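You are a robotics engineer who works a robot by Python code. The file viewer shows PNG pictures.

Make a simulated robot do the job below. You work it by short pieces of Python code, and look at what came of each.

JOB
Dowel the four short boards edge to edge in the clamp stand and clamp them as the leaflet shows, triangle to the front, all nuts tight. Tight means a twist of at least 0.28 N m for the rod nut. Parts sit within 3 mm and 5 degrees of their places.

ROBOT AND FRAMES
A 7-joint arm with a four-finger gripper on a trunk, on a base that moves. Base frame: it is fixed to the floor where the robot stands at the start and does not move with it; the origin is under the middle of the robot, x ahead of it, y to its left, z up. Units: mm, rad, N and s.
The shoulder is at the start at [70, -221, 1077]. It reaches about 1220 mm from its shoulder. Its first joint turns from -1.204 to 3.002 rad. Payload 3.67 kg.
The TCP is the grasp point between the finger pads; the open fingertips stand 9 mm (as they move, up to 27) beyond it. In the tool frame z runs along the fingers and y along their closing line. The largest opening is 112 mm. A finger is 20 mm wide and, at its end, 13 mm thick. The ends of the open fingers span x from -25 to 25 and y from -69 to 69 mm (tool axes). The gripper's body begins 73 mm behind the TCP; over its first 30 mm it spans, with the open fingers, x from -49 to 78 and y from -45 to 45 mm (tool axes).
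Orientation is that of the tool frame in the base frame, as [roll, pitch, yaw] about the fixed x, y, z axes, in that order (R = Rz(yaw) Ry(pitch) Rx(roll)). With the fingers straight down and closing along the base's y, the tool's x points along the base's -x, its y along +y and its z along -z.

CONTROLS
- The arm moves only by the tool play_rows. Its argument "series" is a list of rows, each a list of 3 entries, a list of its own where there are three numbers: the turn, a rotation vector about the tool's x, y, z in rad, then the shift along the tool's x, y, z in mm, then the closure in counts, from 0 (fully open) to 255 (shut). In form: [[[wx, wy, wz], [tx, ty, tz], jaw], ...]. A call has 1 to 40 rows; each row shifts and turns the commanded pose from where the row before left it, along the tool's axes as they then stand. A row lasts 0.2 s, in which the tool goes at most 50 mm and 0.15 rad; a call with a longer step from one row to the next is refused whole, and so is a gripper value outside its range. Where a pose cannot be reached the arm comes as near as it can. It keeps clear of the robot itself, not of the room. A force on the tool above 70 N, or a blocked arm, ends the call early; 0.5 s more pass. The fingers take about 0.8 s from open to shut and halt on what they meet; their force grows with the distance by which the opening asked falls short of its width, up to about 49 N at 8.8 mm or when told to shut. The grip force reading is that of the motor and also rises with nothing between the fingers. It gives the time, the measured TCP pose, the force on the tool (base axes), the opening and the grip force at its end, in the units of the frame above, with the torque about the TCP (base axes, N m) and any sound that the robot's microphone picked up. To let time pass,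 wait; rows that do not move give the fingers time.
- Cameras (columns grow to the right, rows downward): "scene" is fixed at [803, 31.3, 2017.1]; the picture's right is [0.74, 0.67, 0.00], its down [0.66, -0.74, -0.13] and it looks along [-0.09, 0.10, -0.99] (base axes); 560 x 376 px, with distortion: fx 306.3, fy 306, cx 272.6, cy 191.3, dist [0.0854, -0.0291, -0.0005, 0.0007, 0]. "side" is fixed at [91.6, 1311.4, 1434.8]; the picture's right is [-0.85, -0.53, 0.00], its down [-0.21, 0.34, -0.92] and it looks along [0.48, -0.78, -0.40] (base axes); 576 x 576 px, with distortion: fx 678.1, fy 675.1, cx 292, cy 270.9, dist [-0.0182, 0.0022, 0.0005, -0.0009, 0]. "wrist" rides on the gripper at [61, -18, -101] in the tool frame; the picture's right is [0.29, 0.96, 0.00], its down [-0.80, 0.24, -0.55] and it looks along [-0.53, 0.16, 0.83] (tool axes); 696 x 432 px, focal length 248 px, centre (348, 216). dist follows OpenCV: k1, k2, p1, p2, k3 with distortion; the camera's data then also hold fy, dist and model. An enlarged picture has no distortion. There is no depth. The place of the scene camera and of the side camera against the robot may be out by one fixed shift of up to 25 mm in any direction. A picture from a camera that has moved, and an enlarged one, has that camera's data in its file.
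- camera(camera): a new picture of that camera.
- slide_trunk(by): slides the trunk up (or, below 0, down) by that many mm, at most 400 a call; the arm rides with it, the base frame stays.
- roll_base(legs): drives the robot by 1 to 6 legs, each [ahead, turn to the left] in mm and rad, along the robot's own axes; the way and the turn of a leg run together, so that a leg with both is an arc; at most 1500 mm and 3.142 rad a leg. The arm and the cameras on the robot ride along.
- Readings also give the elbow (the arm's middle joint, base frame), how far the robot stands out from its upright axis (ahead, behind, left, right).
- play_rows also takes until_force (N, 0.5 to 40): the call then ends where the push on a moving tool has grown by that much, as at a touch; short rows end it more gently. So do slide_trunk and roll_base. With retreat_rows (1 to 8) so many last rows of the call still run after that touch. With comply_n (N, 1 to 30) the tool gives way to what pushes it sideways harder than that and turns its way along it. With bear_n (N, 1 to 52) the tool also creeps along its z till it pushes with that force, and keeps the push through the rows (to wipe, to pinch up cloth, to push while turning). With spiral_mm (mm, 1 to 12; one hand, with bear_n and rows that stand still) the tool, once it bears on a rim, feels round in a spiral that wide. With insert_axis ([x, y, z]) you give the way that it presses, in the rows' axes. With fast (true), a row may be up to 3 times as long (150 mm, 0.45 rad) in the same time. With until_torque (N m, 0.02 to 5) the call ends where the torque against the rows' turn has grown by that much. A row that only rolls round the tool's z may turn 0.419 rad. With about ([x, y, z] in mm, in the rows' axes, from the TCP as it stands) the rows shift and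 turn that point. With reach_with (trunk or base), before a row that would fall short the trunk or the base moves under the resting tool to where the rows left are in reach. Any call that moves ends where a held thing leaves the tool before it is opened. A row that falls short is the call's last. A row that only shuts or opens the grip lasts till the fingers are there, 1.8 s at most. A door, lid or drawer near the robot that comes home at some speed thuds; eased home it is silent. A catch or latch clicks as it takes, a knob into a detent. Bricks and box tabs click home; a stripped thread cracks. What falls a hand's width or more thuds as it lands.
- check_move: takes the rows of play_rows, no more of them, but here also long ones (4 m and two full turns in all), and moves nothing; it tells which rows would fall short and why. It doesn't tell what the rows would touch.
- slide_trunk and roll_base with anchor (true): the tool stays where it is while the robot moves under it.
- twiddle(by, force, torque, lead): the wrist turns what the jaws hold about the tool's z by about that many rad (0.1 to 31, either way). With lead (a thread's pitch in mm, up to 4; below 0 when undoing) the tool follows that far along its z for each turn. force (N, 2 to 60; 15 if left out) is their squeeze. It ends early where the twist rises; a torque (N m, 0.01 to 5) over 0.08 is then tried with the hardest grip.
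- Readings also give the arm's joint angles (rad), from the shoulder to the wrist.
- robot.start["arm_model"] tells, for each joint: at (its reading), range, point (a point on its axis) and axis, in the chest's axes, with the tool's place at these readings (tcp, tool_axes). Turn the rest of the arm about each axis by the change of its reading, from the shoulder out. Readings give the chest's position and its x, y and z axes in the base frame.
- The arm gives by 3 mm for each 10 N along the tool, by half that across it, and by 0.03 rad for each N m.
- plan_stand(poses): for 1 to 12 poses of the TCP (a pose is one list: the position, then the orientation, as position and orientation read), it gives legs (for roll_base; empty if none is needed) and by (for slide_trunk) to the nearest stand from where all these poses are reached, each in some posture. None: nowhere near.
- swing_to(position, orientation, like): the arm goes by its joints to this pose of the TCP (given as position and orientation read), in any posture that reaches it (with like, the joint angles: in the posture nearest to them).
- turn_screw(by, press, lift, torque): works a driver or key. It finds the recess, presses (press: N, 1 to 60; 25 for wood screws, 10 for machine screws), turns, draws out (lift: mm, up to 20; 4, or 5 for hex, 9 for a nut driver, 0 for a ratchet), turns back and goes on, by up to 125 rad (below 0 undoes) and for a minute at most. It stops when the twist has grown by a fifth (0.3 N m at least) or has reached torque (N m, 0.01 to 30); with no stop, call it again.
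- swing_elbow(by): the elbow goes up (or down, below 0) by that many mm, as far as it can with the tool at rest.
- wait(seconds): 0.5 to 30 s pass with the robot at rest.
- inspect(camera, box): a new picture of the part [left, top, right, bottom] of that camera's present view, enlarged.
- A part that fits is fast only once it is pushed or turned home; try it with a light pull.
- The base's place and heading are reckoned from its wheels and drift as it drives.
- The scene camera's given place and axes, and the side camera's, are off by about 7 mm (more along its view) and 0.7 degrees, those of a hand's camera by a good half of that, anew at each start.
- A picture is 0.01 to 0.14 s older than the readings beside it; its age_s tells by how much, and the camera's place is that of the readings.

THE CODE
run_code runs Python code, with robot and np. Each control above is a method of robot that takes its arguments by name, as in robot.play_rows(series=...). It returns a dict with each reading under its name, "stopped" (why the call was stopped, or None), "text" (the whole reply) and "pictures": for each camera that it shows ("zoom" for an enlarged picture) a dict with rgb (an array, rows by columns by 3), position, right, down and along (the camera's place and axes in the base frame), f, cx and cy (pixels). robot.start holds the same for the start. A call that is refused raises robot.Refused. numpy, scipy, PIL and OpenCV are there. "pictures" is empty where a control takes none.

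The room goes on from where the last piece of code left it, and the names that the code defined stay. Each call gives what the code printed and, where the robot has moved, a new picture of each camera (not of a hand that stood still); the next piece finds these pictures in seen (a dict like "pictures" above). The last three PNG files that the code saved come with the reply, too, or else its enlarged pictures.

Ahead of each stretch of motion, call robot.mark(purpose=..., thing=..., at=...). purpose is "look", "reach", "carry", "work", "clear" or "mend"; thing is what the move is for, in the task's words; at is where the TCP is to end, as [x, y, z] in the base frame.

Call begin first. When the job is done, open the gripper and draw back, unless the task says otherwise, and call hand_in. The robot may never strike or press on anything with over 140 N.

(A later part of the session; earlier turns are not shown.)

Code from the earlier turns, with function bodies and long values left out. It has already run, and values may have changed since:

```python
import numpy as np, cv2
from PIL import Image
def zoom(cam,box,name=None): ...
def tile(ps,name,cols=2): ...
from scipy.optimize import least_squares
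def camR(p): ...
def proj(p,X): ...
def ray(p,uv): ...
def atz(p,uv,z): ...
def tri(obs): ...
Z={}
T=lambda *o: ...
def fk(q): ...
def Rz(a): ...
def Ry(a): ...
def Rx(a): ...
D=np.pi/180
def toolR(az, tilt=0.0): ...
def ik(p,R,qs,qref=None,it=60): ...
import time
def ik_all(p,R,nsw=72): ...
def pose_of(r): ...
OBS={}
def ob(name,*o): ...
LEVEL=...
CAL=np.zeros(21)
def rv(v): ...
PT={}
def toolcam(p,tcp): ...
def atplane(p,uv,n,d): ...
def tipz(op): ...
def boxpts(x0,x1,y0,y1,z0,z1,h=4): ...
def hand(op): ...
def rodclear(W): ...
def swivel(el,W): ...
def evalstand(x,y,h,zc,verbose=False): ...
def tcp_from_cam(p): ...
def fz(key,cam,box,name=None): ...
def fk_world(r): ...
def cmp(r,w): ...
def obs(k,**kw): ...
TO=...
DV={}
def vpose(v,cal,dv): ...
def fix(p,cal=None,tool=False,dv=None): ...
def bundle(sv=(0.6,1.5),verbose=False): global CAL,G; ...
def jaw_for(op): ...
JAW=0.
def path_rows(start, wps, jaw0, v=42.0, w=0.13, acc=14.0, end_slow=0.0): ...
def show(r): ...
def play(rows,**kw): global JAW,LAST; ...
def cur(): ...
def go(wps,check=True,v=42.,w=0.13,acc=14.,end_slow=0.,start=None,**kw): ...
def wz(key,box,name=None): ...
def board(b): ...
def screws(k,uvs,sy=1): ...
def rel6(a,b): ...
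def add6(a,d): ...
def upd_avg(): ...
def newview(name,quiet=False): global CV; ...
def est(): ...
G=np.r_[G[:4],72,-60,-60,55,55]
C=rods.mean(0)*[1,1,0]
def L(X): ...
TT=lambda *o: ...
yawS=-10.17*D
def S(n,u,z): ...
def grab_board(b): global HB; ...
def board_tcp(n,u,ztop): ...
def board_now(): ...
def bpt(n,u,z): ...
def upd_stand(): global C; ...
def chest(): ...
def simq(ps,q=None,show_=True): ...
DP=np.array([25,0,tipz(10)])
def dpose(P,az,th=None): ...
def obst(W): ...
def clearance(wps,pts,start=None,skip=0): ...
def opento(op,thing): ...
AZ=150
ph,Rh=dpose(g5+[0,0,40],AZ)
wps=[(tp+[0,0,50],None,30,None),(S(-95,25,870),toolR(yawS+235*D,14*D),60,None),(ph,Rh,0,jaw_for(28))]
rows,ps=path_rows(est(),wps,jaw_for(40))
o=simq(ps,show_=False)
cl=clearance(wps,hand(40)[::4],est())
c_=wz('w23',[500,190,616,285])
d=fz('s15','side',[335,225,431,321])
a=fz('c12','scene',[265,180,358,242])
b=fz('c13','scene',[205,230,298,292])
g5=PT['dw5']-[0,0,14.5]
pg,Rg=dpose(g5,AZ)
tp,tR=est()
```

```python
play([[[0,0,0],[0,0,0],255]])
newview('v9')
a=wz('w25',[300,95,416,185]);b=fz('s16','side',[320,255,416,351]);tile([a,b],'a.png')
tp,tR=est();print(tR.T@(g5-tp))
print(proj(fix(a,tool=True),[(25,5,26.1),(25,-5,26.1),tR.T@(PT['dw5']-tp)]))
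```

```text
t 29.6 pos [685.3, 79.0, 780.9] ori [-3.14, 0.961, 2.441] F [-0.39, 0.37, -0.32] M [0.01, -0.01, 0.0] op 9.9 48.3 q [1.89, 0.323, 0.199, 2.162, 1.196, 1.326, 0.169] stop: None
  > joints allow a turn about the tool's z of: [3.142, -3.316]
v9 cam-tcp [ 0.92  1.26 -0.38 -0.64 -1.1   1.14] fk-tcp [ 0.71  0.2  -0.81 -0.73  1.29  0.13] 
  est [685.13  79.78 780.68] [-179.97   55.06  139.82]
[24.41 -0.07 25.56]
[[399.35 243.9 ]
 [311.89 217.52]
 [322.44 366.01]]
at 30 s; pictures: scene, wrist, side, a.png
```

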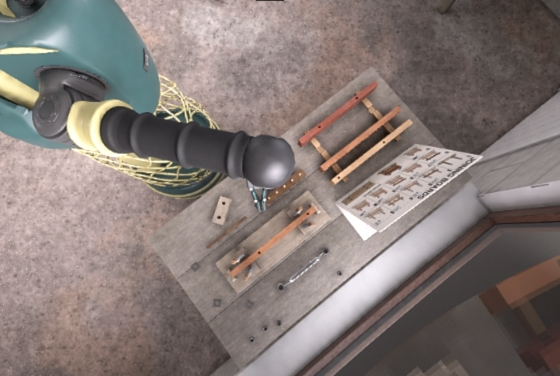

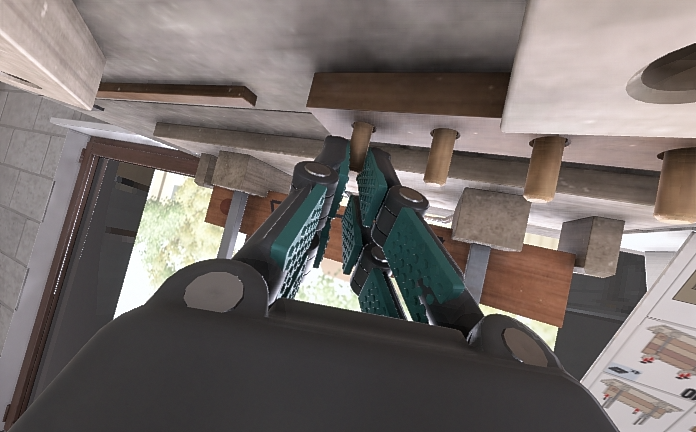

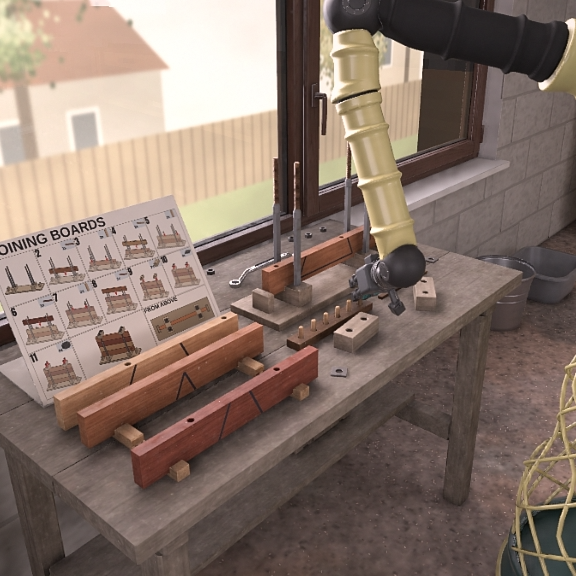

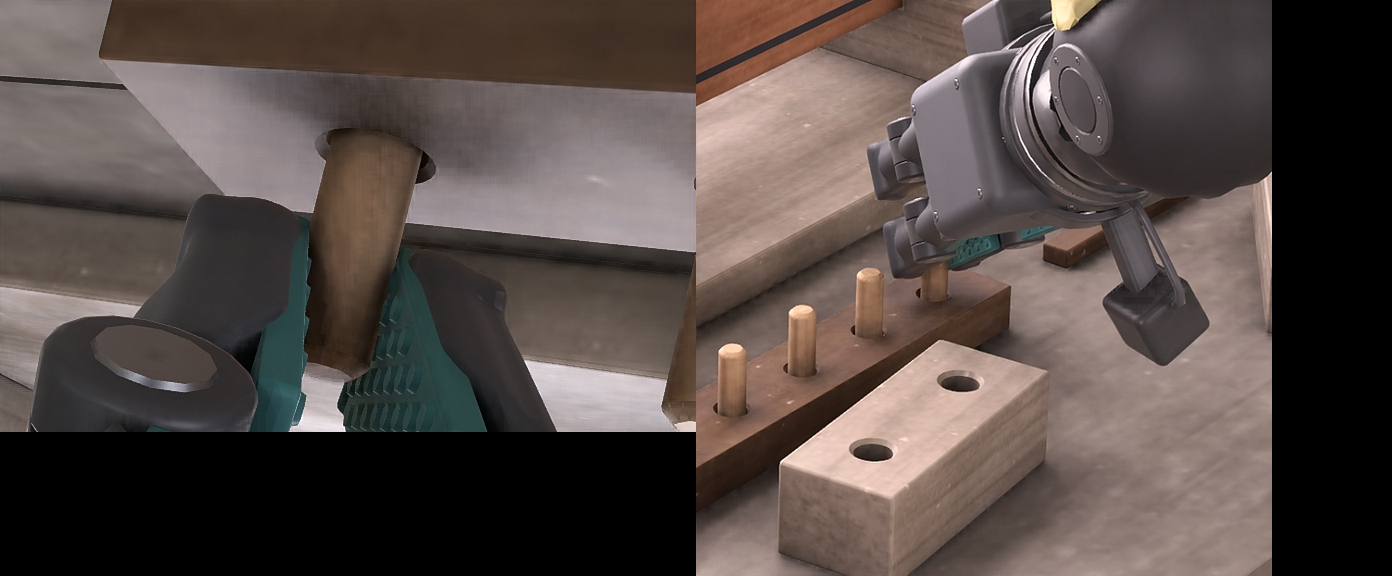

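```python
def grab_dowel(top):
    global HD
    tp,tR=est();pt=tR.T@(top-tp);pt[1]=0;ax=tR.T@[0,0,-1.];ax[1]=0;ax/=np.linalg.norm(ax);HD=(pt,ax);print('dowel top in tool',pt,'tilt',np.arctan2(ax[0],ax[2])/D)
def dowel_tcp(tip,az):
    th=np.arctan2(HD[1][0],HD[1][2]);R=toolR(yawS+az*D,th);return np.array(tip,float)-R@(HD[0]+40*HD[1]),R
def dowel_pts(): 
    a=np.linspace(0,2*np.pi,9);e1=np.cross(HD[1],[0,1,0])
    return np.vstack([HD[0]+s*HD[1]+5*np.outer(np.cos(a),e1)+5*np.outer(np.sin(a),[0,1,0]) for s in(20,30,40)])
def dowel_now(H):
    tp,tR=est();tip=tp+tR@(HD[0]+40*HD[1]);e=Rz(-yawS)@(tip-H);print('tip - hole (n,u,z)',e,'axis',Rz(-yawS)@tR@HD[1]*1000);return e
grab_dowel(PT['dw5'])
tp,tR=est();H=PT['H1-']
p1,R1=dowel_tcp(H+[0,0,7],AZ)
wps=[(tp+[0,0,60],None,35),(dowel_tcp(S(-50,-25,850),AZ)[0],R1,50),(p1+[0,0,14],R1,10),(p1,R1,0)]
cl=clearance(wps,np.vstack([hand(10)[::4],dowel_pts()]),est());print(cl);rows,ps=path_rows(est(),wps,255);o=simq(ps,show_=False);print(o[:,3].max(),o[-1])
assert cl[4:].min()>5
robot.mark(purpose='carry',thing='first dowel into the first board',at=dowel_tcp(H-[0,0,20],AZ)[0].tolist())
go(wps,start=est(),v=35)
newview('v10');dowel_now(H)
a=wz('w26',[305,75,421,185]);b=fz('s17','side',[300,195,396,291]);c_=fz('c14','scene',[215,220,308,282]);tile([a,b,c_],'a.png')
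```

```text
dowel top in tool [12.52  0.   17.25] tilt 55.057676810291966
[10. 24. 39. 53. 54. 47. 41. 38. 39. 44. 52. 49. 41. 33. 26. 22. 21. 13.  7.]
2.2900714285274497 [   2.27    0.56   -0.16    2.24    0.97    1.19   -0.07    0.    694.42  -47.05 1490.87]
t 32.2 pos [807.4, -65.9, 893.7] ori [3.141, 0.96, 2.437] F [-0.1, -0.4, -0.1] M [0.0, 0.02, 0.0] op 9.9 49.0 q [2.271, 0.553, -0.166, 2.244, 0.974, 1.178, -0.065] stop: None
  > joints allow a turn about the tool's z of: [3.665, -4.363]
  rows 11 err [ 0.21 -2.56 -0.28] [ 0.87  0.5  -3.01]
v10 cam-tcp [ 0.99  2.81 -0.61 -2.6  -3.39 -0.45] fk-tcp [-0.6   0.66 -1.57 -1.15 -2.53 -1.13] 
  est [807.64 -64.58 894.01] [179.94  55.12 139.68]
tip - hole (n,u,z) [ 0.73 -1.16  7.04] axis [    1.21     0.02 -1000.  ]
at 32 s; pictures: scene, wrist, side, a.png
```

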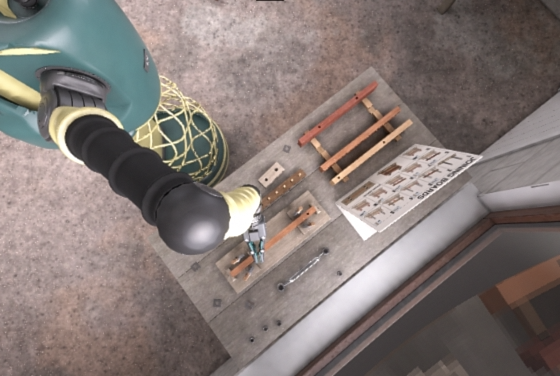

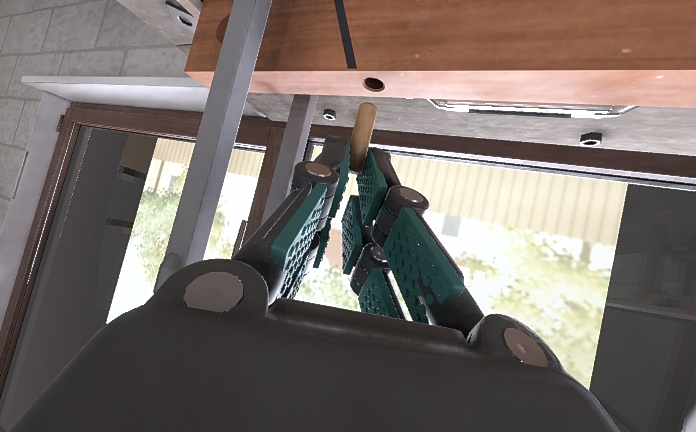

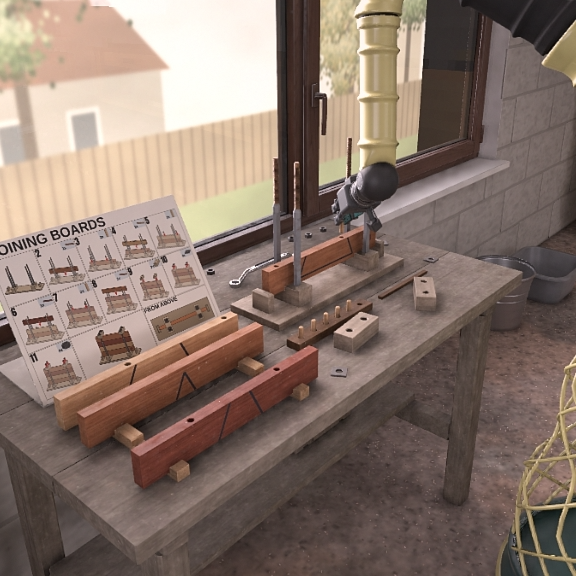

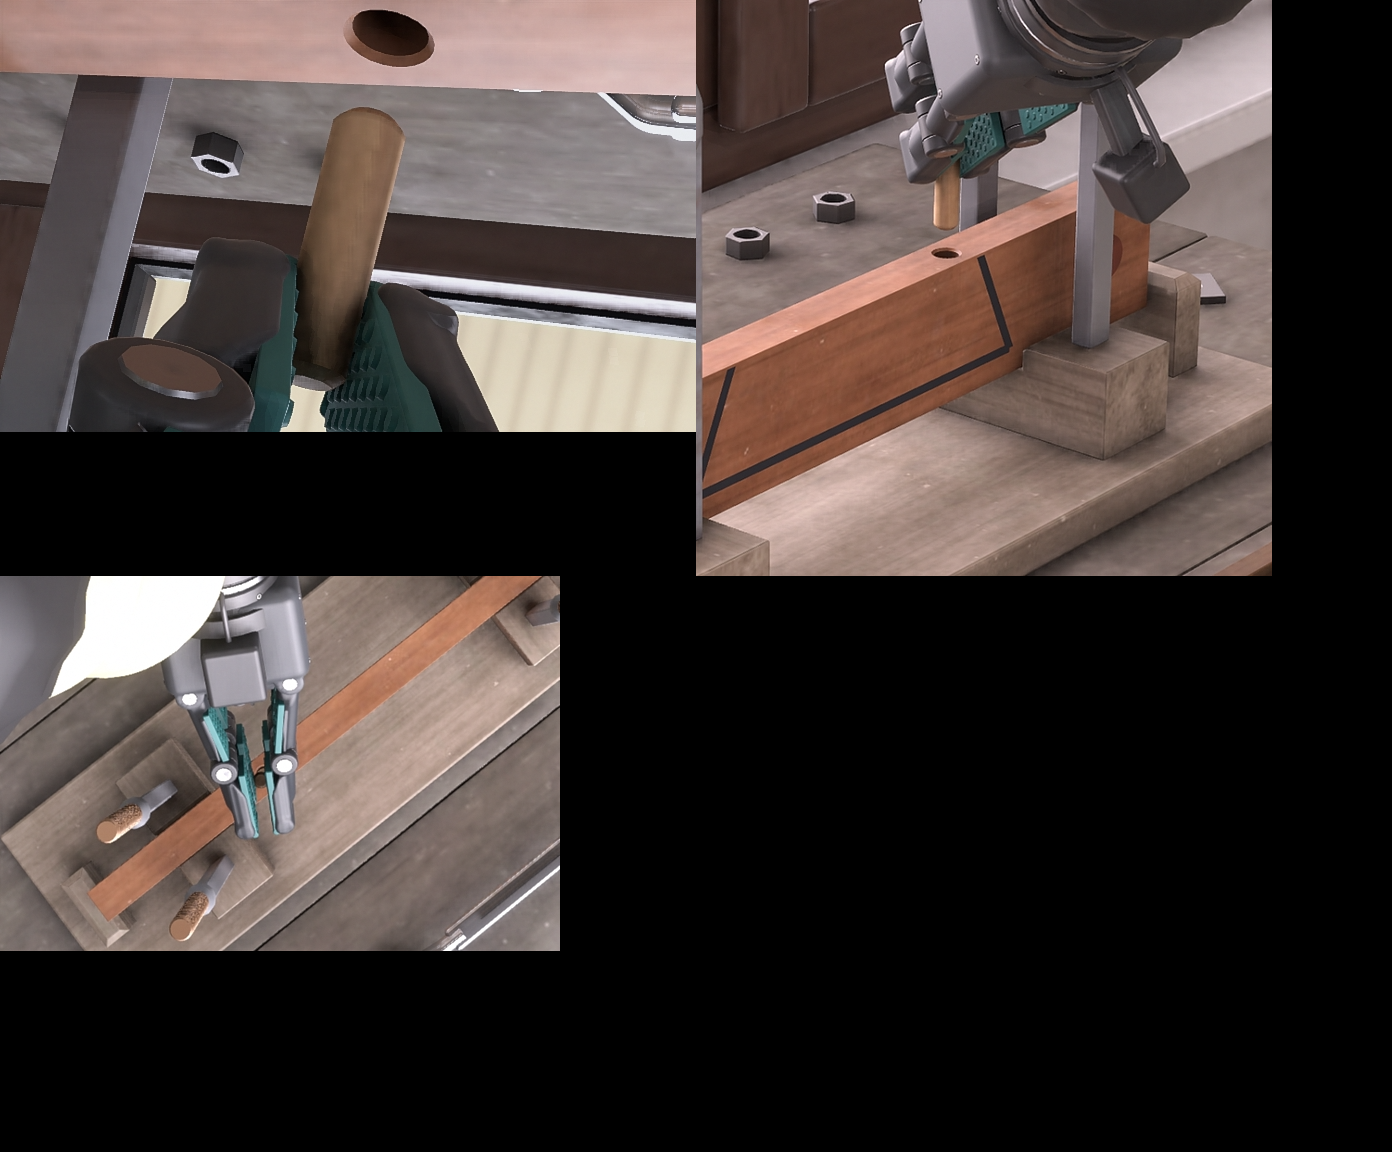

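```python
from scipy.ndimage import map_coordinates,gaussian_filter
def edge_search(img,P,N,rng,sig=0.8,pol=0):
    im=gaussian_filter(img.astype(float),(sig,sig,0));t=np.arange(-rng,rng+.01,0.25)
    X=P[:,None,:]+t[None,:,None]*N[:,None,:]-0.5
    V=np.stack([map_coordinates(im[...,c],[X[...,1],X[...,0]],order=1,mode='nearest') for c in range(3)],-1)
    dV=(V[:,4:]-V[:,:-4]);g=np.linalg.norm(dV,axis=2) if pol==0 else pol*dV.sum(2);tt=t[2:-2]
    return tt,g
def cyl_fit(p,top,ax,r,s0,s1,rng=10):
    # silhouettes of a cylinder: lateral offset (mm, along 'side' vector), lean, apparent radius
    s=np.linspace(s0,s1,24);A=top+s[:,None]*ax;v=A.mean(0)-p['position'];sd=np.cross(ax,v);sd/=np.linalg.norm(sd);out=[]
    for sg in(1,-1):
        P=proj(p,A+sg*r*sd);Q=proj(p,A+sg*r*sd+sd);k=np.linalg.norm(Q-P,axis=1);N=(Q-P)/k[:,None]
        tt,g=edge_search(p['rgb'],P,N,rng);best=None
        for sl in np.linspace(-6,6,49):
            sh=sl*np.linspace(-.5,.5,24);sc=sum(np.interp(tt+sh[i],tt,np.minimum(g[i],60),left=0,right=0) for i in range(24));j=sc.argmax()
            if best is None or sc[j]>best[0]:
                w=np.maximum(sc-0.7*sc[j],0)*(np.abs(tt-tt[j])<2);best=(sc[j],(w@tt)/w.sum(),sl)
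        out.append((best[1]/k.mean(),best[2]/k.mean()/(s1-s0)))
    return (out[0][0]+out[1][0])/2,(out[0][1]+out[1][1])/2,r+(out[0][0]-out[1][0])/2,sd
obs('w26',H1M=(389,38));Z['w26']['sig']=1.5;obs('s17',H1M=(946-696,253))
Z['s17']['view']='v10';obs('w26',nu1=(215.5,165))
obs('c14',H1M=(264.5,776-576)) if False else None
t=time.time();upd_avg();bundle(sv=(0.5,1.2));print(time.time()-t)
H=PT['H1-'];print(L(H));dowel_now(H)
tp,tR=est()
for k,s0,s1 in(('w26',18,36),('s17',22,36)):
    o=cyl_fit(fix(Z[k]),tp+tR@HD[0],tR@HD[1],5,s0,s1,rng=8 if k[0]=='w' else 4);print(k,o[:3],Rz(-yawS)@o[3])
print(proj(fix(Z['s17']),tp+tR@(HD[0]+40*HD[1])),proj(fix(Z['w26']),[tp+tR@(HD[0]+40*HD[1]),tp+tR@HD[0]]))
```

```text
v0 dv [ 0.01 -0.    0.35 -0.05  0.09 -0.06]  cam-tcp [ 0. -0.  0.] [-0. -0.  0.]
v1 dv [ 0.25  0.27  0.16 -0.98  0.52  0.39]  cam-tcp [1.91 0.99 0.32] [-4.05  1.14 -0.64]
v2 dv [ 0.28  0.14 -0.47  0.21  0.2  -0.72]  cam-tcp [0.75 0.4  0.09] [-1.4  -1.68 -2.79]
v4 dv [-0.29 -0.46 -0.67  0.24 -0.44 -0.34]  cam-tcp [ 1.46  1.44 -0.21] [-2.33 -2.45 -3.04]
v5 dv [ 0.19 -0.66  0.08 -0.48 -1.19 -0.35]  cam-tcp [0.98 0.68 2.32] [-2.6  -1.4  -2.95]
v7 dv [-0.75  0.05  0.6   1.77 -0.23 -0.05]  cam-tcp [0.52 0.35 0.28] [ 1.66 -0.53 -0.8 ]
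v10 dv [ 0.17  0.63 -0.09  0.09 -1.44  2.07]  cam-tcp [0.84 2.12 0.46] [ 0.38 -2.52  0.08]
cal [  5.42  -9.02 -21.83  -8.69   4.36  -8.08  16.46   2.06 -16.16   2.5   -5.13  -9.54  -0.12   0.7   -2.78  -3.5   -0.93  -3.32   0.56  -0.02 -15.85] [  19.03   40.95 -129.04  -87.02   71.23  -68.92  -68.91   57.34   63.86] 
sd [1.13 0.9  0.82 0.91 0.8  0.86 1.11 0.78 0.88 0.54 0.86 0.57 0.22 0.12 0.31 0.86 0.83 0.78 0.89 1.2  1.4 ] 
cost 319.16685993989154 324 pt sd [0.46 0.4  0.41]
  big s1 nu1 [1.8  0.12]
  big w26 nu1 [127.19  25.91]
  big w3 a+R [-1.73  0.37]
35.98540163040161
[  0.05 -69.75 826.95]
tip - hole (n,u,z) [ 1.2  -0.26  6.88] axis [    2.41     0.39 -1000.  ]
w26 (np.float64(-0.14251273783088855), np.float64(-0.005541703896427321), np.float64(4.997967145788906)) [-0.38 -0.93 -0.  ]
s17 (np.float64(0.7128302517481395), np.float64(0.01088171042374907), np.float64(5.198957918990133)) [-0.8 -0.6 -0. ]
[[248.16 236.2 ]] [[377.25  91.31]
 [307.57 378.98]]
at 32 s; pictures: none, as the robot has not moved
```

```python
OBS['nu1']=[o for o in OBS['nu1'] if o[0]!='w26'];print(proj(fix(Z['w26']),[PT['nu2'],PT['nu3']]))
obs('w26',nu2=(215.5,165)) if np.linalg.norm(proj(fix(Z['w26']),PT['nu2'])[0]-(215,165))<10 else obs('w26',nu3=(215.5,165))
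upd_avg();bundle(sv=(0.5,1.2))
H=PT['H1-'];print(L(H));dowel_now(H)
tp,tR=est()
for k,s0,s1 in(('w26',18,32),('s17',22,33)):
    o=cyl_fit(fix(Z[k]),tp+tR@HD[0],tR@HD[1],5,s0,s1,rng=8 if k[0]=='w' else 4);print(k,np.array(o[:3]),Rz(-yawS)@o[3])
a=np.linspace(0,2*np.pi,40)
for Ld in(35,36,37,38):
    ring=tp+tR@(HD[0]+Ld*HD[1])+3.5*np.c_[np.cos(a),np.sin(a),0*a]
    print(Ld,proj(fix(Z['s17']),ring)[:,1].max(),proj(fix(Z['w26']),ring)[:,1].min())
Image.fromarray(np.hstack([cv2.resize(Z['s17']['rgb'][160:280,200:300],None,fx=4,fy=4,interpolation=cv2.INTER_CUBIC),cv2.resize(Z['w26']['rgb'][0:160,310:450],(420,480),interpolation=cv2.INTER_CUBIC)])).save('a.png')
```

```text
[[215.3  163.09]
 [ 87.13 154.33]]
v0 dv [ 0.01 -0.    0.4   0.38 -0.4  -0.07]  cam-tcp [ 0. -0.  0.] [-0. -0.  0.]
v1 dv [ 0.25  0.28  0.18 -0.51  0.54  0.54]  cam-tcp [1.91 0.99 0.32] [-4.05  1.14 -0.64]
v2 dv [ 0.17  0.13 -0.49  0.34  0.33 -0.61]  cam-tcp [0.75 0.4  0.09] [-1.4  -1.68 -2.79]
v4 dv [-0.34 -0.51 -0.71  0.27 -0.35 -0.26]  cam-tcp [ 1.46  1.44 -0.21] [-2.33 -2.45 -3.04]
v5 dv [ 0.25 -0.62  0.14 -0.4  -1.31 -0.29]  cam-tcp [0.98 0.68 2.32] [-2.6  -1.4  -2.95]
v7 dv [-0.7   0.1   0.6   1.79 -0.28  0.03]  cam-tcp [0.52 0.35 0.28] [ 1.66 -0.53 -0.8 ]
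v10 dv [ 0.24  0.55 -0.19  0.34 -0.23  0.66]  cam-tcp [0.84 2.12 0.46] [ 0.38 -2.52  0.08]
cal [  5.23  -8.94 -21.88  -8.46   4.2   -7.56  15.9    1.86 -16.52   2.24  -4.65  -9.56  -0.21   0.76  -2.78  -3.93  -0.66  -2.83   0.73  -0.09 -15.64] [  19.03   40.94 -128.95  -86.93   71.18  -68.93  -68.89   57.28   63.81] 
sd [1.13 0.9  0.82 0.9  0.8  0.82 1.06 0.77 0.87 0.54 0.81 0.56 0.21 0.12 0.31 0.83 0.82 0.75 0.88 1.2  1.39] 
cost 118.71871428336539 324 pt sd [0.44 0.4  0.41]
  big w3 a+R [-1.73  0.41]
[  0.27 -69.84 826.85]
tip - hole (n,u,z) [ 0.99 -0.24  6.88] axis [    1.18     0.42 -1000.  ]
w26 [-0.12 -0.01  5.01] [-0.38 -0.93 -0.  ]
s17 [0.48 0.   5.22] [-0.8 -0.6 -0. ]
35 228.0335653126319 112.19444512079804
36 230.33712907201414 104.91059446140252
37 232.63956441464234 97.63194764785726
38 234.940872169458 90.35849910542879
at 32 s; pictures: a.png
```

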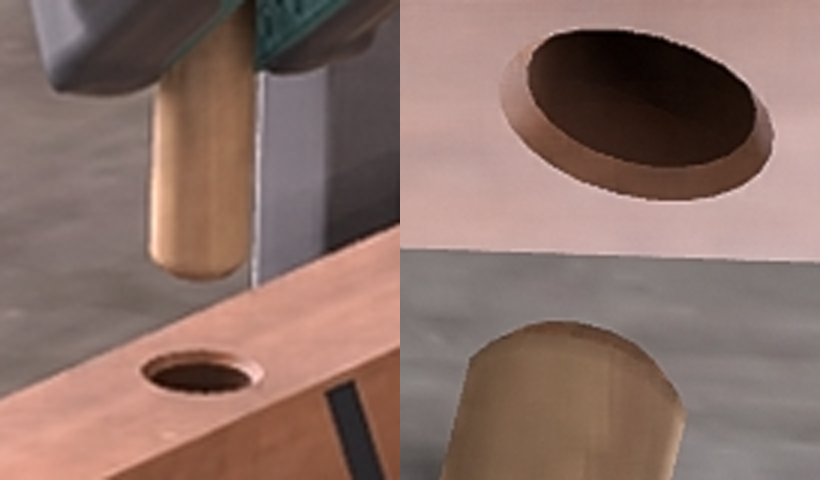

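```python
DL=36.
def dowel_tcp(tip,az):
    th=np.arctan2(HD[1][0],HD[1][2]);R=toolR(yawS+az*D,th);return np.array(tip,float)-R@(HD[0]+DL*HD[1]),R
def dowel_pts(): 
    a=np.linspace(0,2*np.pi,9);e1=np.cross(HD[1],[0,1,0])
    return np.vstack([HD[0]+s*HD[1]+5*np.outer(np.cos(a),e1)+5*np.outer(np.sin(a),[0,1,0]) for s in(20,28,36)])
def dowel_now(H):
    tp,tR=est();tip=tp+tR@(HD[0]+DL*HD[1]);e=Rz(-yawS)@(tip-H);print('tip - hole (n,u,z)',e,'axis',Rz(-yawS)@tR@HD[1]*1000);return e
tp,tR=est();e=dowel_now(H);cor=Rz(yawS)@[-0.7,0.1,0]
robot.mark(purpose='work',thing='first dowel: press it into the first board',at=(tp+cor-[0,0,e[2]+19]).tolist())
go([(tp+cor-[0,0,5],None,2),(tp+cor-[0,0,e[2]+25],None,0)],start=est(),v=5,acc=5,w=0.02,until_force=15)
newview('v11');dowel_now(H)
a=wz('w27',[305,95,421,185]);b=fz('s18','side',[300,195,396,291]);tile([a,b],'a.png')
```

```text
tip - hole (n,u,z) [ 0.98 -0.24 10.88] axis [    1.18     0.42 -1000.  ]
t 34.6 pos [806.5, -63.3, 864.1] ori [3.14, 0.964, 2.439] F [-0.1, -0.7, 3.1] M [-0.07, -0.06, -0.01] op 9.9 48.6 q [2.197, 0.569, -0.136, 2.213, 0.949, 1.196, -0.031] stop: stopped in row 9: the force on the tool changed by as much as was asked; the commanded pose now lies on the row's line, as far along as the tool got
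  > joints allow a turn about the tool's z of: [3.665, -4.363]
  > stopped in row 9: the force on the tool changed by as much as was asked; the commanded pose now lies on the row's line, as far along as the tool got
  rows 9 err [-0.67  0.69  6.11] [-1.49 -1.69  0.91]
v11 cam-tcp [-0.46  0.73 -0.2   0.87 -0.26 -2.09] fk-tcp [-2.11 -0.18 -0.21 -0.78 -0.66  1.58] 
  est [806.91 -63.4  864.88] [179.92  55.25 139.76]
tip - hole (n,u,z) [  0.04   0.31 -18.09] axis [   3.29   -1.03 -999.99]
at 35 s; pictures: scene, wrist, side, a.png
```

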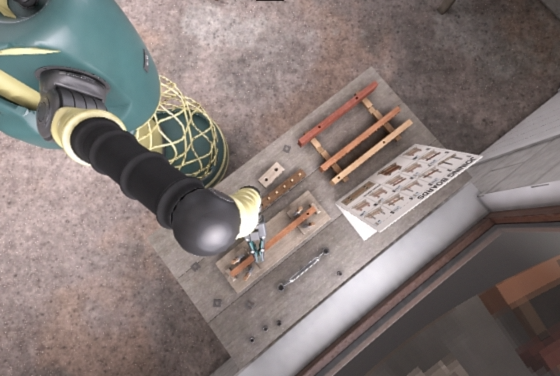

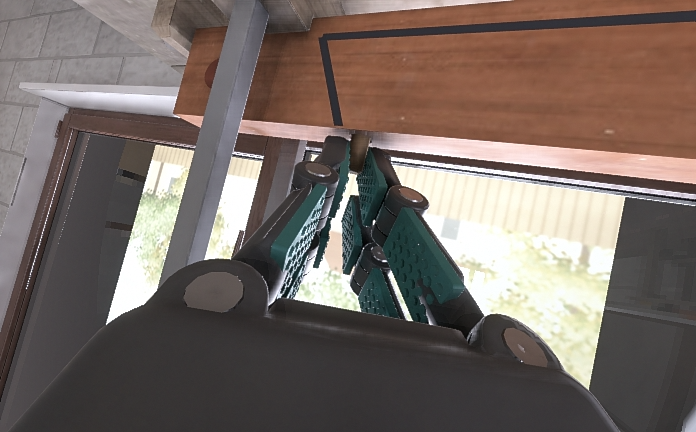

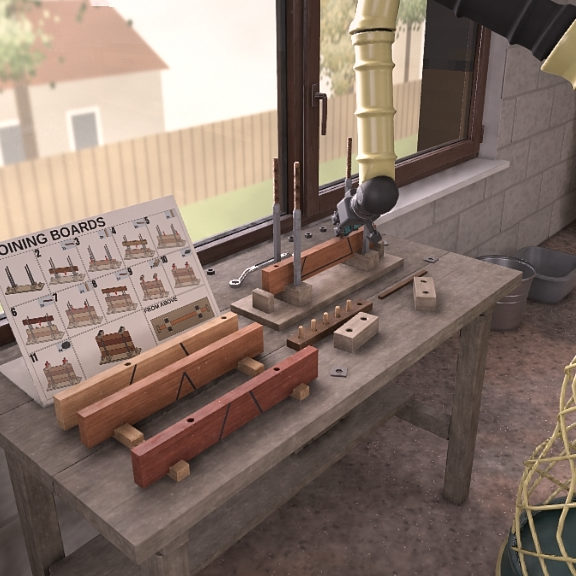

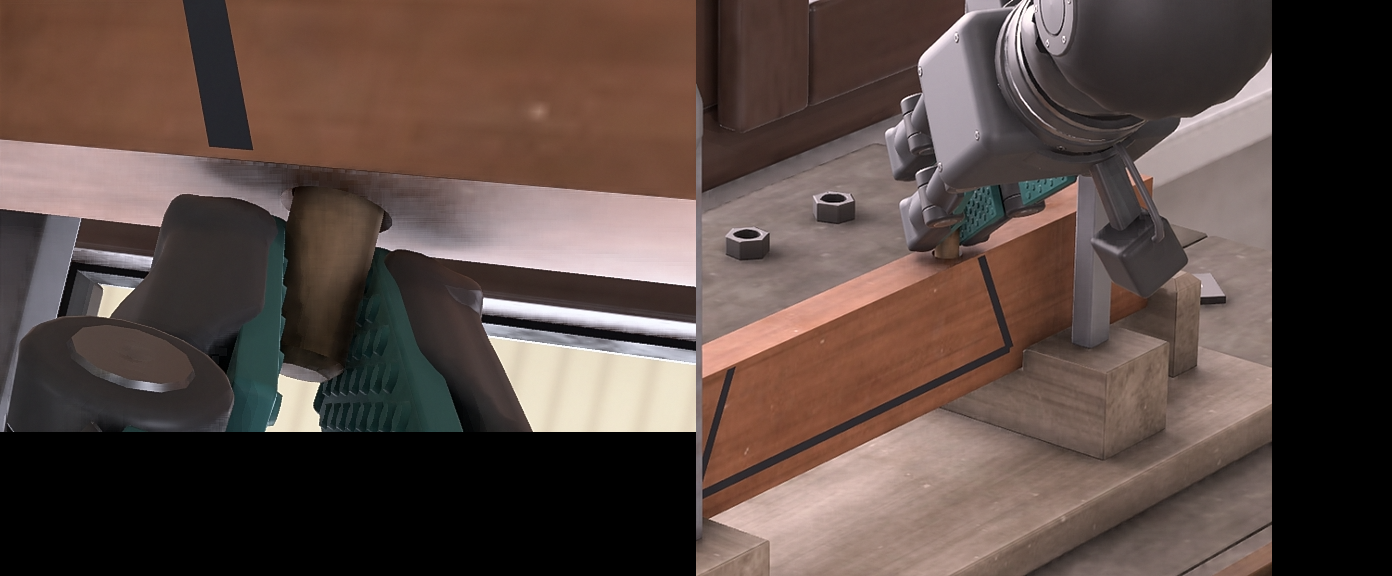

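```python
def to_dowel(name,az,via,thing):
    g=PT[name]-[0,0,14.3];pg,Rg=dpose(g,az)
    wps=via+[(pg+[0,0,32],Rg,22,jaw_for(26)),(pg,Rg,0,None)]
    cl=clearance(wps,hand(26)[::4],est());rows,ps=path_rows(est(),wps,JAW);o=simq(ps,show_=False);print(cl,o[:,3].max(),o[:,7].max(),o[-1])
    return wps,pg,cl,o
opento(20,'first dowel')
newview('v12',True);tp,tR=est()
AZ=130
wps,pg,cl,o=to_dowel('dw4',AZ,[(tp+[0,0,24],None,16,None),(dpose(S(-75,10,850),142)[0],dpose(S(0,0,0),142)[1],50,None)],'second dowel')
assert cl[1:].min()>4
robot.mark(purpose='reach',thing='second dowel',at=pg.tolist())
go(wps,start=est(),v=35)
newview('v13');tp,tR=est();print('grip pt in tool',tR.T@(PT['dw4']-[0,0,14.3]-tp),DP)
a=wz('w28',[300,95,416,185]);b=fz('s19','side',[300,195,396,291]);tile([a,b],'a.png')
print(proj(fix(a),PT['dw4']))
```

```text
t 35.5 pos [806.1, -63.8, 863.8] ori [-3.141, 0.962, 2.439] F [0.04, -0.13, 0.96] M [0.01, -0.04, 0.0] op 19.6 0.1 q [2.196, 0.569, -0.136, 2.213, 0.949, 1.196, -0.031] stop: None
  > joints allow a turn about the tool's z of: [3.665, -4.363]
[10. 23. 25. 24. 26. 30. 36. 42. 48. 53. 50. 43. 38. 35. 35. 39. 41. 33. 18. 12.] 2.2358902240087755 0.0006463610052763841 [   1.88    0.33    0.29    1.97    1.57    1.34    0.09    0.    697.76  126.2  1355.71]
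t 38.6 pos [695.3, 120.3, 781.3] ori [-3.141, 0.958, 2.089] F [0.3, 0.4, -0.2] M [0.0, 0.03, -0.02] op 25.7 0.0 q [1.887, 0.325, 0.286, 1.967, 1.58, 1.328, 0.089] stop: None
  > joints allow a turn about the tool's z of: [2.793, -2.967]
  rows 11 err [ 1.39 -0.68 -0.44] [ 1.51  1.25 -2.91]
v13 cam-tcp [ 1.65  1.75 -1.45 -2.27 -0.85 -1.41] fk-tcp [-0.24 -0.24 -1.89 -1.11  0.39 -0.15] 
  est [695.15 121.58 781.56] [-179.99   54.9   119.74]
grip pt in tool [24.86 -1.36 25.96] [25.   0.  26.1]
[[312.39 356.38]]
at 39 s; pictures: scene, wrist, side, a.png
```

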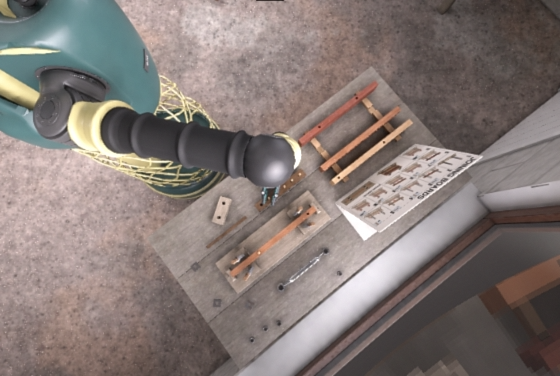

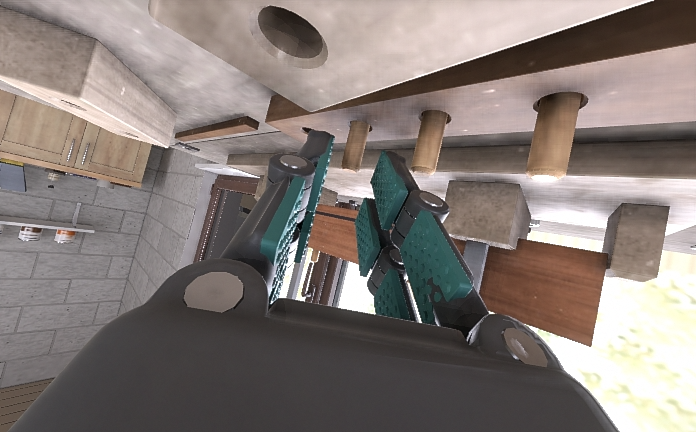

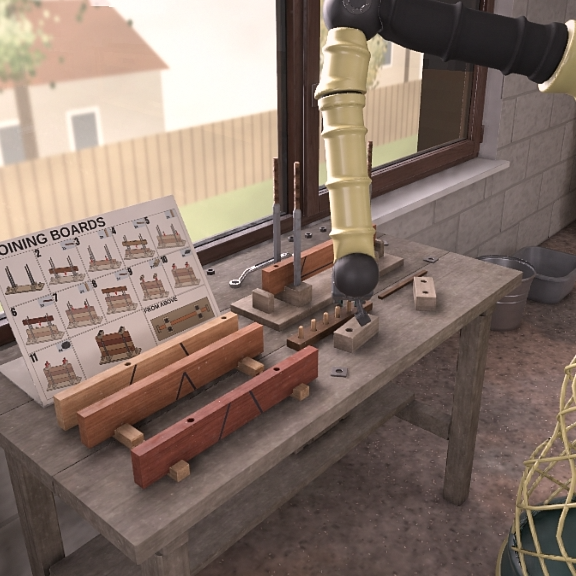

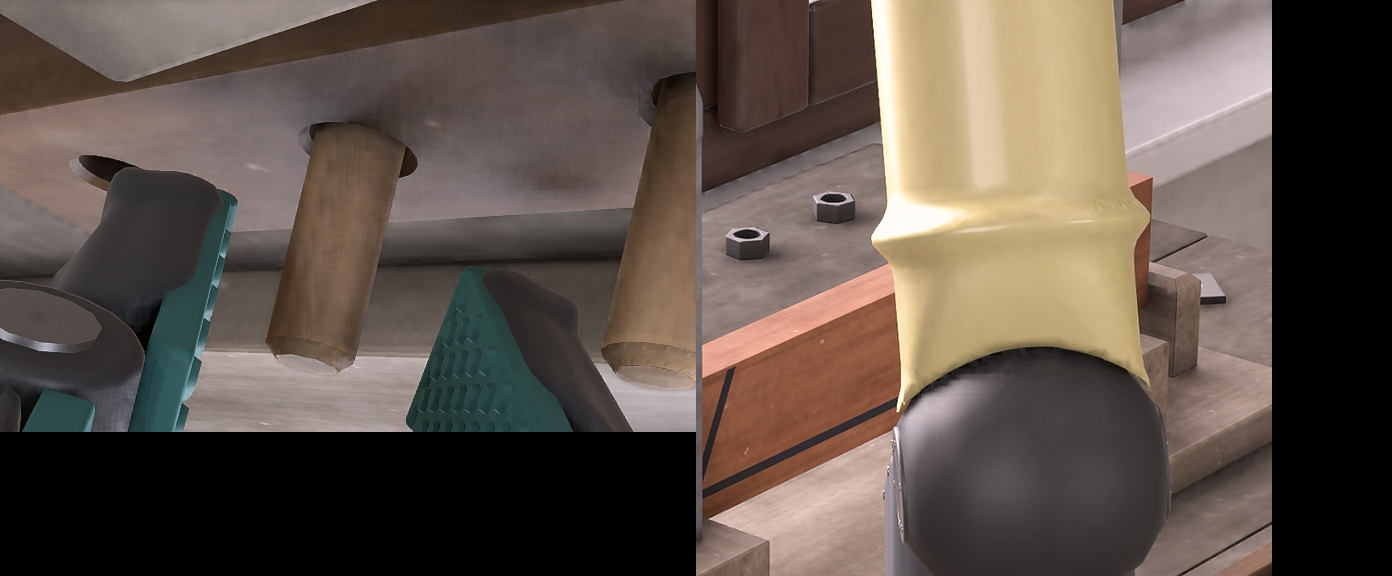

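```python
play([[[0,0,0],[0,-1.8,0],jaw_for(17)],[[0,0,0],[0,0,0],255]])
newview('v14');grab_dowel(PT['dw4'])
a=wz('w29',[300,95,416,185],'a.png')
def check_dowel(k,s0=16,s1=23):
    o=cyl_fit(fix(Z[k],tool=True),HD[0],HD[1],5,s0,s1,rng=10);print('dowel lateral, lean, radius',np.array(o[:3]),'top px',proj(fix(Z[k],tool=True),HD[0]))
check_dowel('w29')
def to_hole(H,az,via,back=35):
    p1,R1=dowel_tcp(H+[0,0,8],az);b=Rz(yawS+az*D)@[1,0,0]
    wps=[(est()[0]+[0,0,60],None,35)]+via+[(p1+b*back+[0,0,12],R1,25),(p1,R1,0)]
    pts=np.vstack([hand(10)[::2],dowel_pts()]);cl=clearance(wps,pts,est());rows,ps=path_rows(est(),wps,255);o=simq(ps,show_=False);print(cl,o[:,3].max(),o[:,7].max(),o[-1])
    p2,_=dowel_tcp(H-[0,0,19],az);print('final rod clearance',rodclear((hand(18)@R1.T+p2-C)@Rz(yawS)))
    return wps,p2,cl
H=PT['H1+'];wps,p2,cl=to_hole(H,AZ,[(dowel_tcp(S(-85,200,845),AZ)[0],None,50)],25)
```

```text
t 39.3 pos [692.3, 120.7, 780.7] ori [-3.141, 0.958, 2.091] F [0.4, 0.0, 0.2] M [0.01, -0.02, 0.0] op 10.0 48.4 q [1.885, 0.325, 0.286, 1.97, 1.578, 1.328, 0.094] stop: None
  > joints allow a turn about the tool's z of: [2.793, -2.967]
v14 cam-tcp [-0.51  1.68 -0.9  -0.19 -0.3   1.59] fk-tcp [-1.15  0.26  0.11  0.52 -0.08  1.01] 
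  est [692.91 120.93 781.3 ] [179.97  54.9  119.72]
dowel top in tool [12.64  0.   18.05] tilt 54.89666787569848
dowel lateral, lean, radius [0.05 0.   4.97] top px [[322.91 362.99]]
[13. 28. 43. 52. 58. 55. 52. 50. 44. 40. 41. 43. 43. 37. 27. 18. 15. 16. 11.  8.] 2.0195049357574963 0.000539260086336965 [   2.04    0.4     0.27    1.73    1.64    1.39   -0.31    0.    695.79   77.07 1425.49]
final rod clearance 10.301032406527753
at 39 s; pictures: scene, wrist, side, a.png
```

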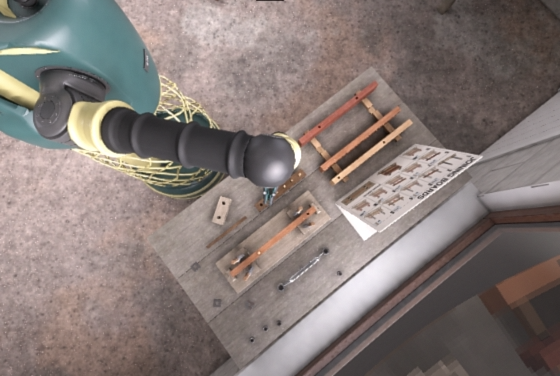

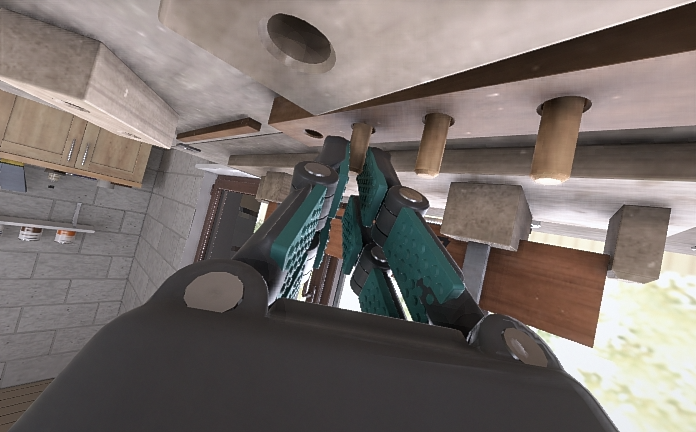

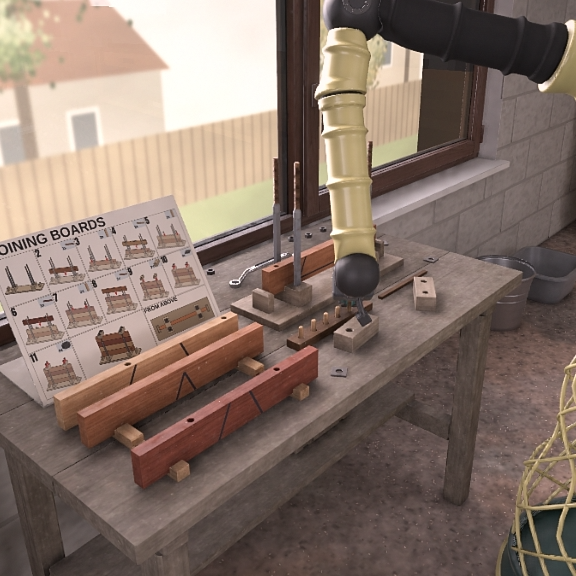

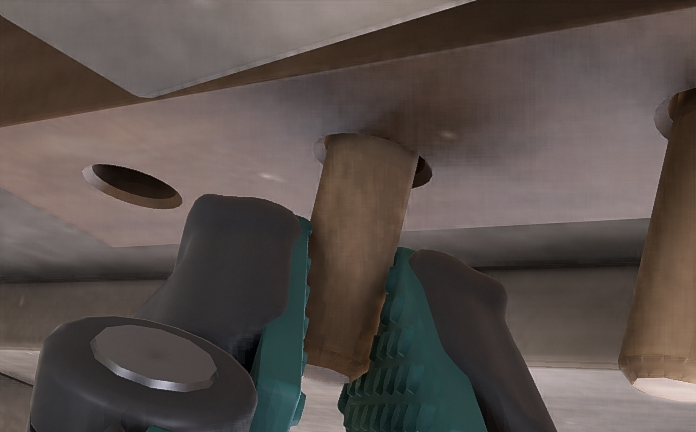

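```python
robot.mark(purpose='carry',thing='second dowel into the first board',at=p2.tolist())
go(wps,start=est(),v=35)
newview('v15');dowel_now(H)
a=wz('w30',[305,70,421,185]);b=fz('s20','side',[235,205,331,301]);c_=fz('c15','scene',[265,180,358,242]);tile([a,b],'a.png');Image.fromarray(c_['rgb']).save('b.png')
print(proj(fix(a),H),proj(fix(b),H))
```

```text
t 42.0 pos [851.7, 166.4, 892.5] ori [-3.141, 0.958, 2.091] F [-0.8, -0.1, 0.3] M [-0.01, 0.01, -0.02] op 10.0 49.3 q [2.047, 0.407, 0.272, 1.737, 1.639, 1.398, -0.314] stop: None
  > joints allow a turn about the tool's z of: [3.316, -2.618]
  rows 11 err [ 1.5  -3.38  0.84] [-0.06  0.36 -0.91]
v15 cam-tcp [ 0.61  2.05 -0.92 -0.27 -2.14 -0.04] fk-tcp [ 1.52 -0.35 -1.55  0.14 -1.22  0.35] 
  est [851.65 167.62 892.39] [-179.98   54.95  119.8 ]
tip - hole (n,u,z) [ 1.83 -1.92  8.74] axis [    0.46    -0.91 -1000.  ]
[[387.58  62.48]] [[247.07 365.7 ]]
at 42 s; pictures: scene, wrist, side, a.png, b.png
```

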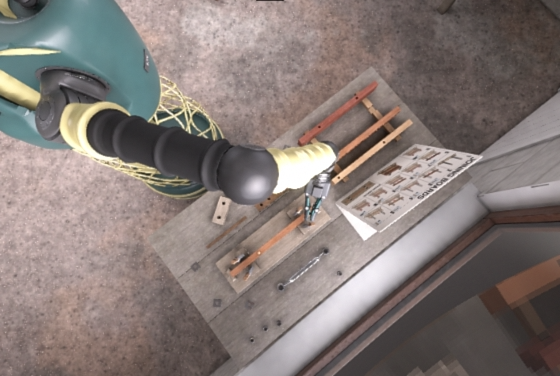

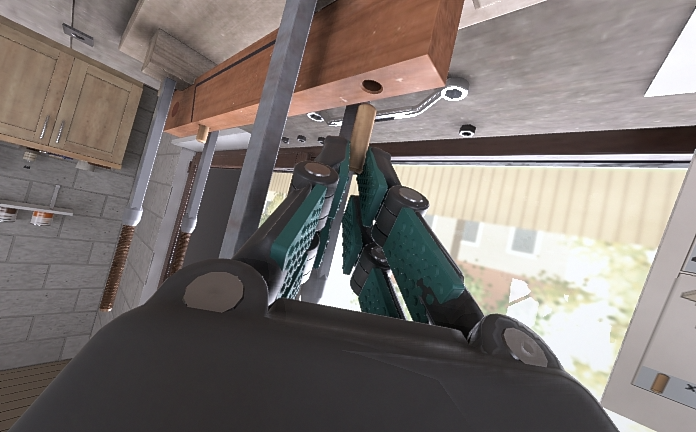

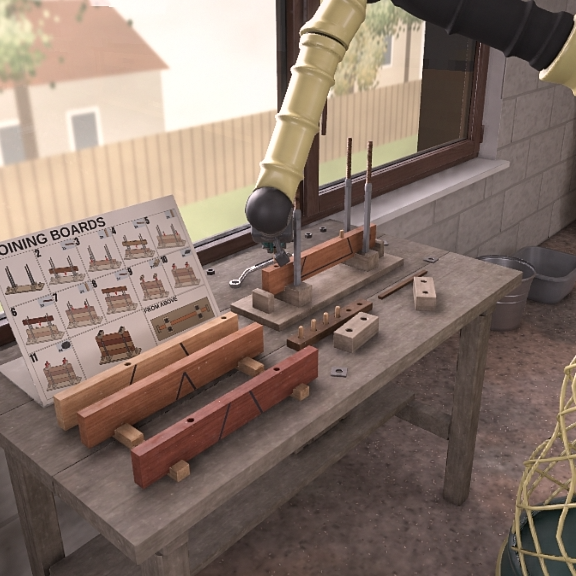

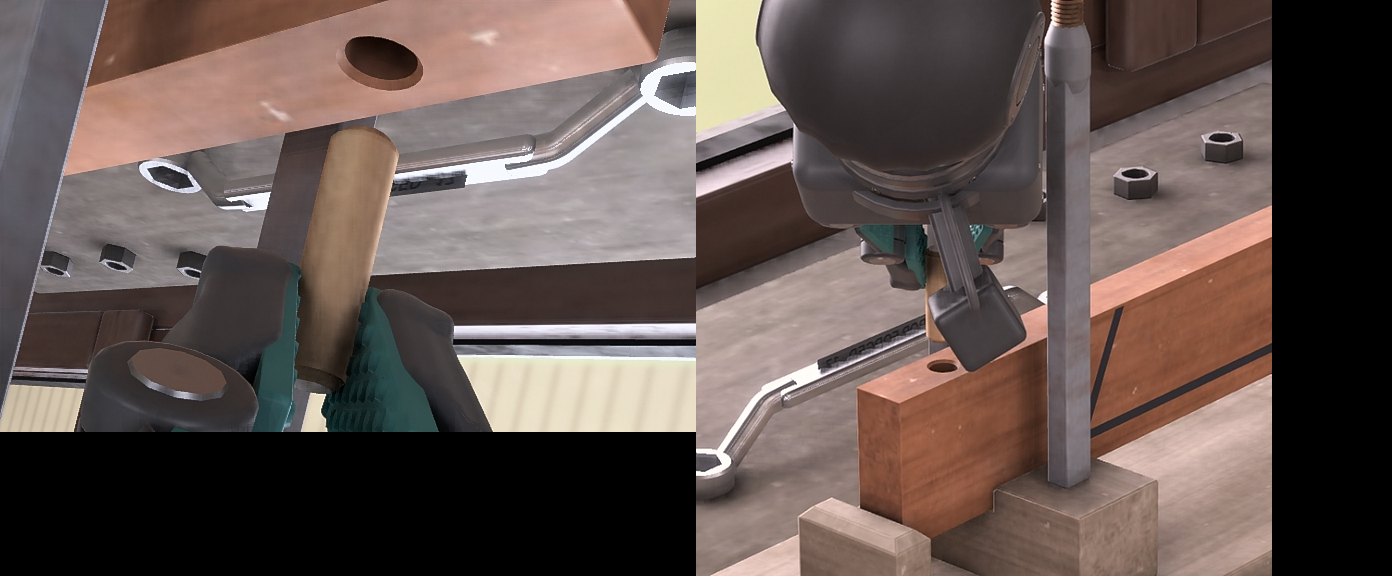

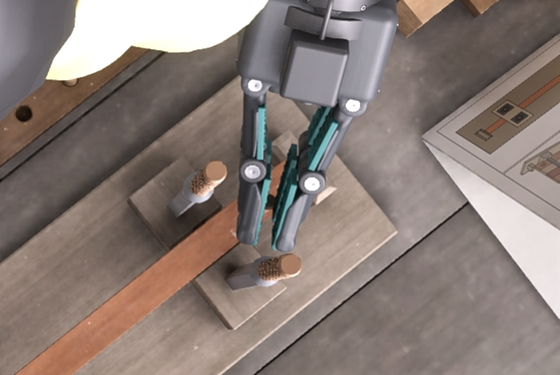

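```python
G=np.r_[G[:9],26,29,-78,14,-23]
def knuck(k,view,pm,pp,km,kp,op=10):
    Z[k]['view']=view
    for uv,f in((pm,lambda g:(-g[9],-g[10],g[11])),(pp,lambda g:(-g[9],g[10],g[11])),(km,lambda g:(-g[9],-op/2-g[12],g[13])),(kp,lambda g:(-g[9],op/2+g[12],g[13]))):
        if uv is not None: TO.append((k,uv,f,0.7))
knuck('c14','v10',(189,123),(290,108),(224,198),(285,188));knuck('c15','v15',(254,85),(353,105),(253,171),(313,184))
print(proj(fix(Z['w30']),[PT['nu2'],PT['nu3'],PT['nu1']]))
obs('w30',H1P=(380,62.5),nu2=(116,263));Z['w30']['sig']=1.5;obs('s20',H1P=(942-696,366),B1PF=(900-696,403))
def refine(v=None,sv=(0.5,1.2)):
    v=v or CV
    O=[(k,uv,PT[n]) for n in OBS if n in PT for k,uv in OBS[n] if Z[k].get('view')==v and Z[k]['cam']=='wrist']
    Tt=[t for t in TO if Z[t[0]].get('view')==v and Z[t[0]]['cam']!='wrist']
    def res(d):
        r=[d/np.repeat(sv,3)];tp,tR=vpose(v,CAL,d)
        for k,uv,X in O:
            p=fix(Z[k],dv=d);s=np.hypot(Z[k].get('sig',0.7),0.2*p['f']/np.linalg.norm(X-p['position']));r.append((proj(p,X)[0]-uv)/s)
        for k,uv,f,sg in Tt: r.append((proj(fix(Z[k]),tp+tR@np.array(f(G),float))[0]-uv)/sg)
        return np.concatenate(r)
    s=least_squares(res,np.zeros(6),loss='soft_l1',f_scale=2.);DV[v]=s.x;print('dv',s.x,'res',s.fun[6:].round(1))
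EXTRA_G=None
upd_avg();bundle(sv=(0.5,1.2));H=PT['H1+'];print(L(H));dowel_now(H)
tp,tR=est();o=cyl_fit(fix(Z['w30']),tp+tR@HD[0],tR@HD[1],5,18,32,rng=8);print(np.array(o[:3]))
```

```text
[[118.95 264.99]
 [ 57.81 270.16]
 [198.23 272.85]]
v0 dv [ 0.    0.    0.4   0.2  -0.32 -0.07]  cam-tcp [ 0. -0.  0.] [-0. -0.  0.]
v1 dv [ 0.05  0.22  0.15 -0.58  0.56  0.27]  cam-tcp [1.91 0.99 0.32] [-4.05  1.14 -0.64]
v2 dv [ 0.18  0.02 -0.45  0.28  0.31 -0.84]  cam-tcp [0.75 0.4  0.09] [-1.4  -1.68 -2.79]
v4 dv [-0.36 -0.62 -0.64  0.3  -0.35 -0.38]  cam-tcp [ 1.46  1.44 -0.21] [-2.33 -2.45 -3.04]
v5 dv [-0.02 -0.78  0.18 -0.47 -0.89 -0.2 ]  cam-tcp [0.98 0.68 2.32] [-2.6  -1.4  -2.95]
v7 dv [-0.77  0.03  0.61  1.66 -0.4  -0.04]  cam-tcp [0.52 0.35 0.28] [ 1.66 -0.53 -0.8 ]
v10 dv [ 0.38  0.3  -0.34  0.19  0.11  0.53]  cam-tcp [0.84 2.12 0.46] [ 0.38 -2.52  0.08]
v15 dv [ 0.41  0.72  0.07 -0.23 -0.65  0.59]  cam-tcp [1.12 1.82 0.82] [-0.28 -1.5  -1.85]
cal [  5.12  -9.35 -21.99  -8.68   4.15  -8.5   16.95   2.15 -16.43   2.34  -5.58  -9.77  -0.09   0.74  -2.78  -3.66  -0.6   -3.36   0.24   0.26 -16.  ] [  19.03   40.98 -129.02  -87.01   71.27  -68.85  -68.85   57.38   63.9    27.34   28.22  -77.92   12.54  -23.51] 
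sd [1.07 0.88 0.81 0.89 0.75 0.76 1.01 0.76 0.86 0.53 0.75 0.55 0.2  0.11 0.3  0.8  0.79 0.73 0.86 1.19 1.38] 
cost 125.90180317212138 343 pt sd [0.41 0.4  0.39]
  big w3 a+R [-1.72  0.39]
[  0.26 165.16 826.93]
tip - hole (n,u,z) [ 2.16 -1.02  8.81] axis [    1.1     -0.93 -1000.  ]
[0.06 0.01 4.98]
at 42 s; pictures: none, as the robot has not moved
```

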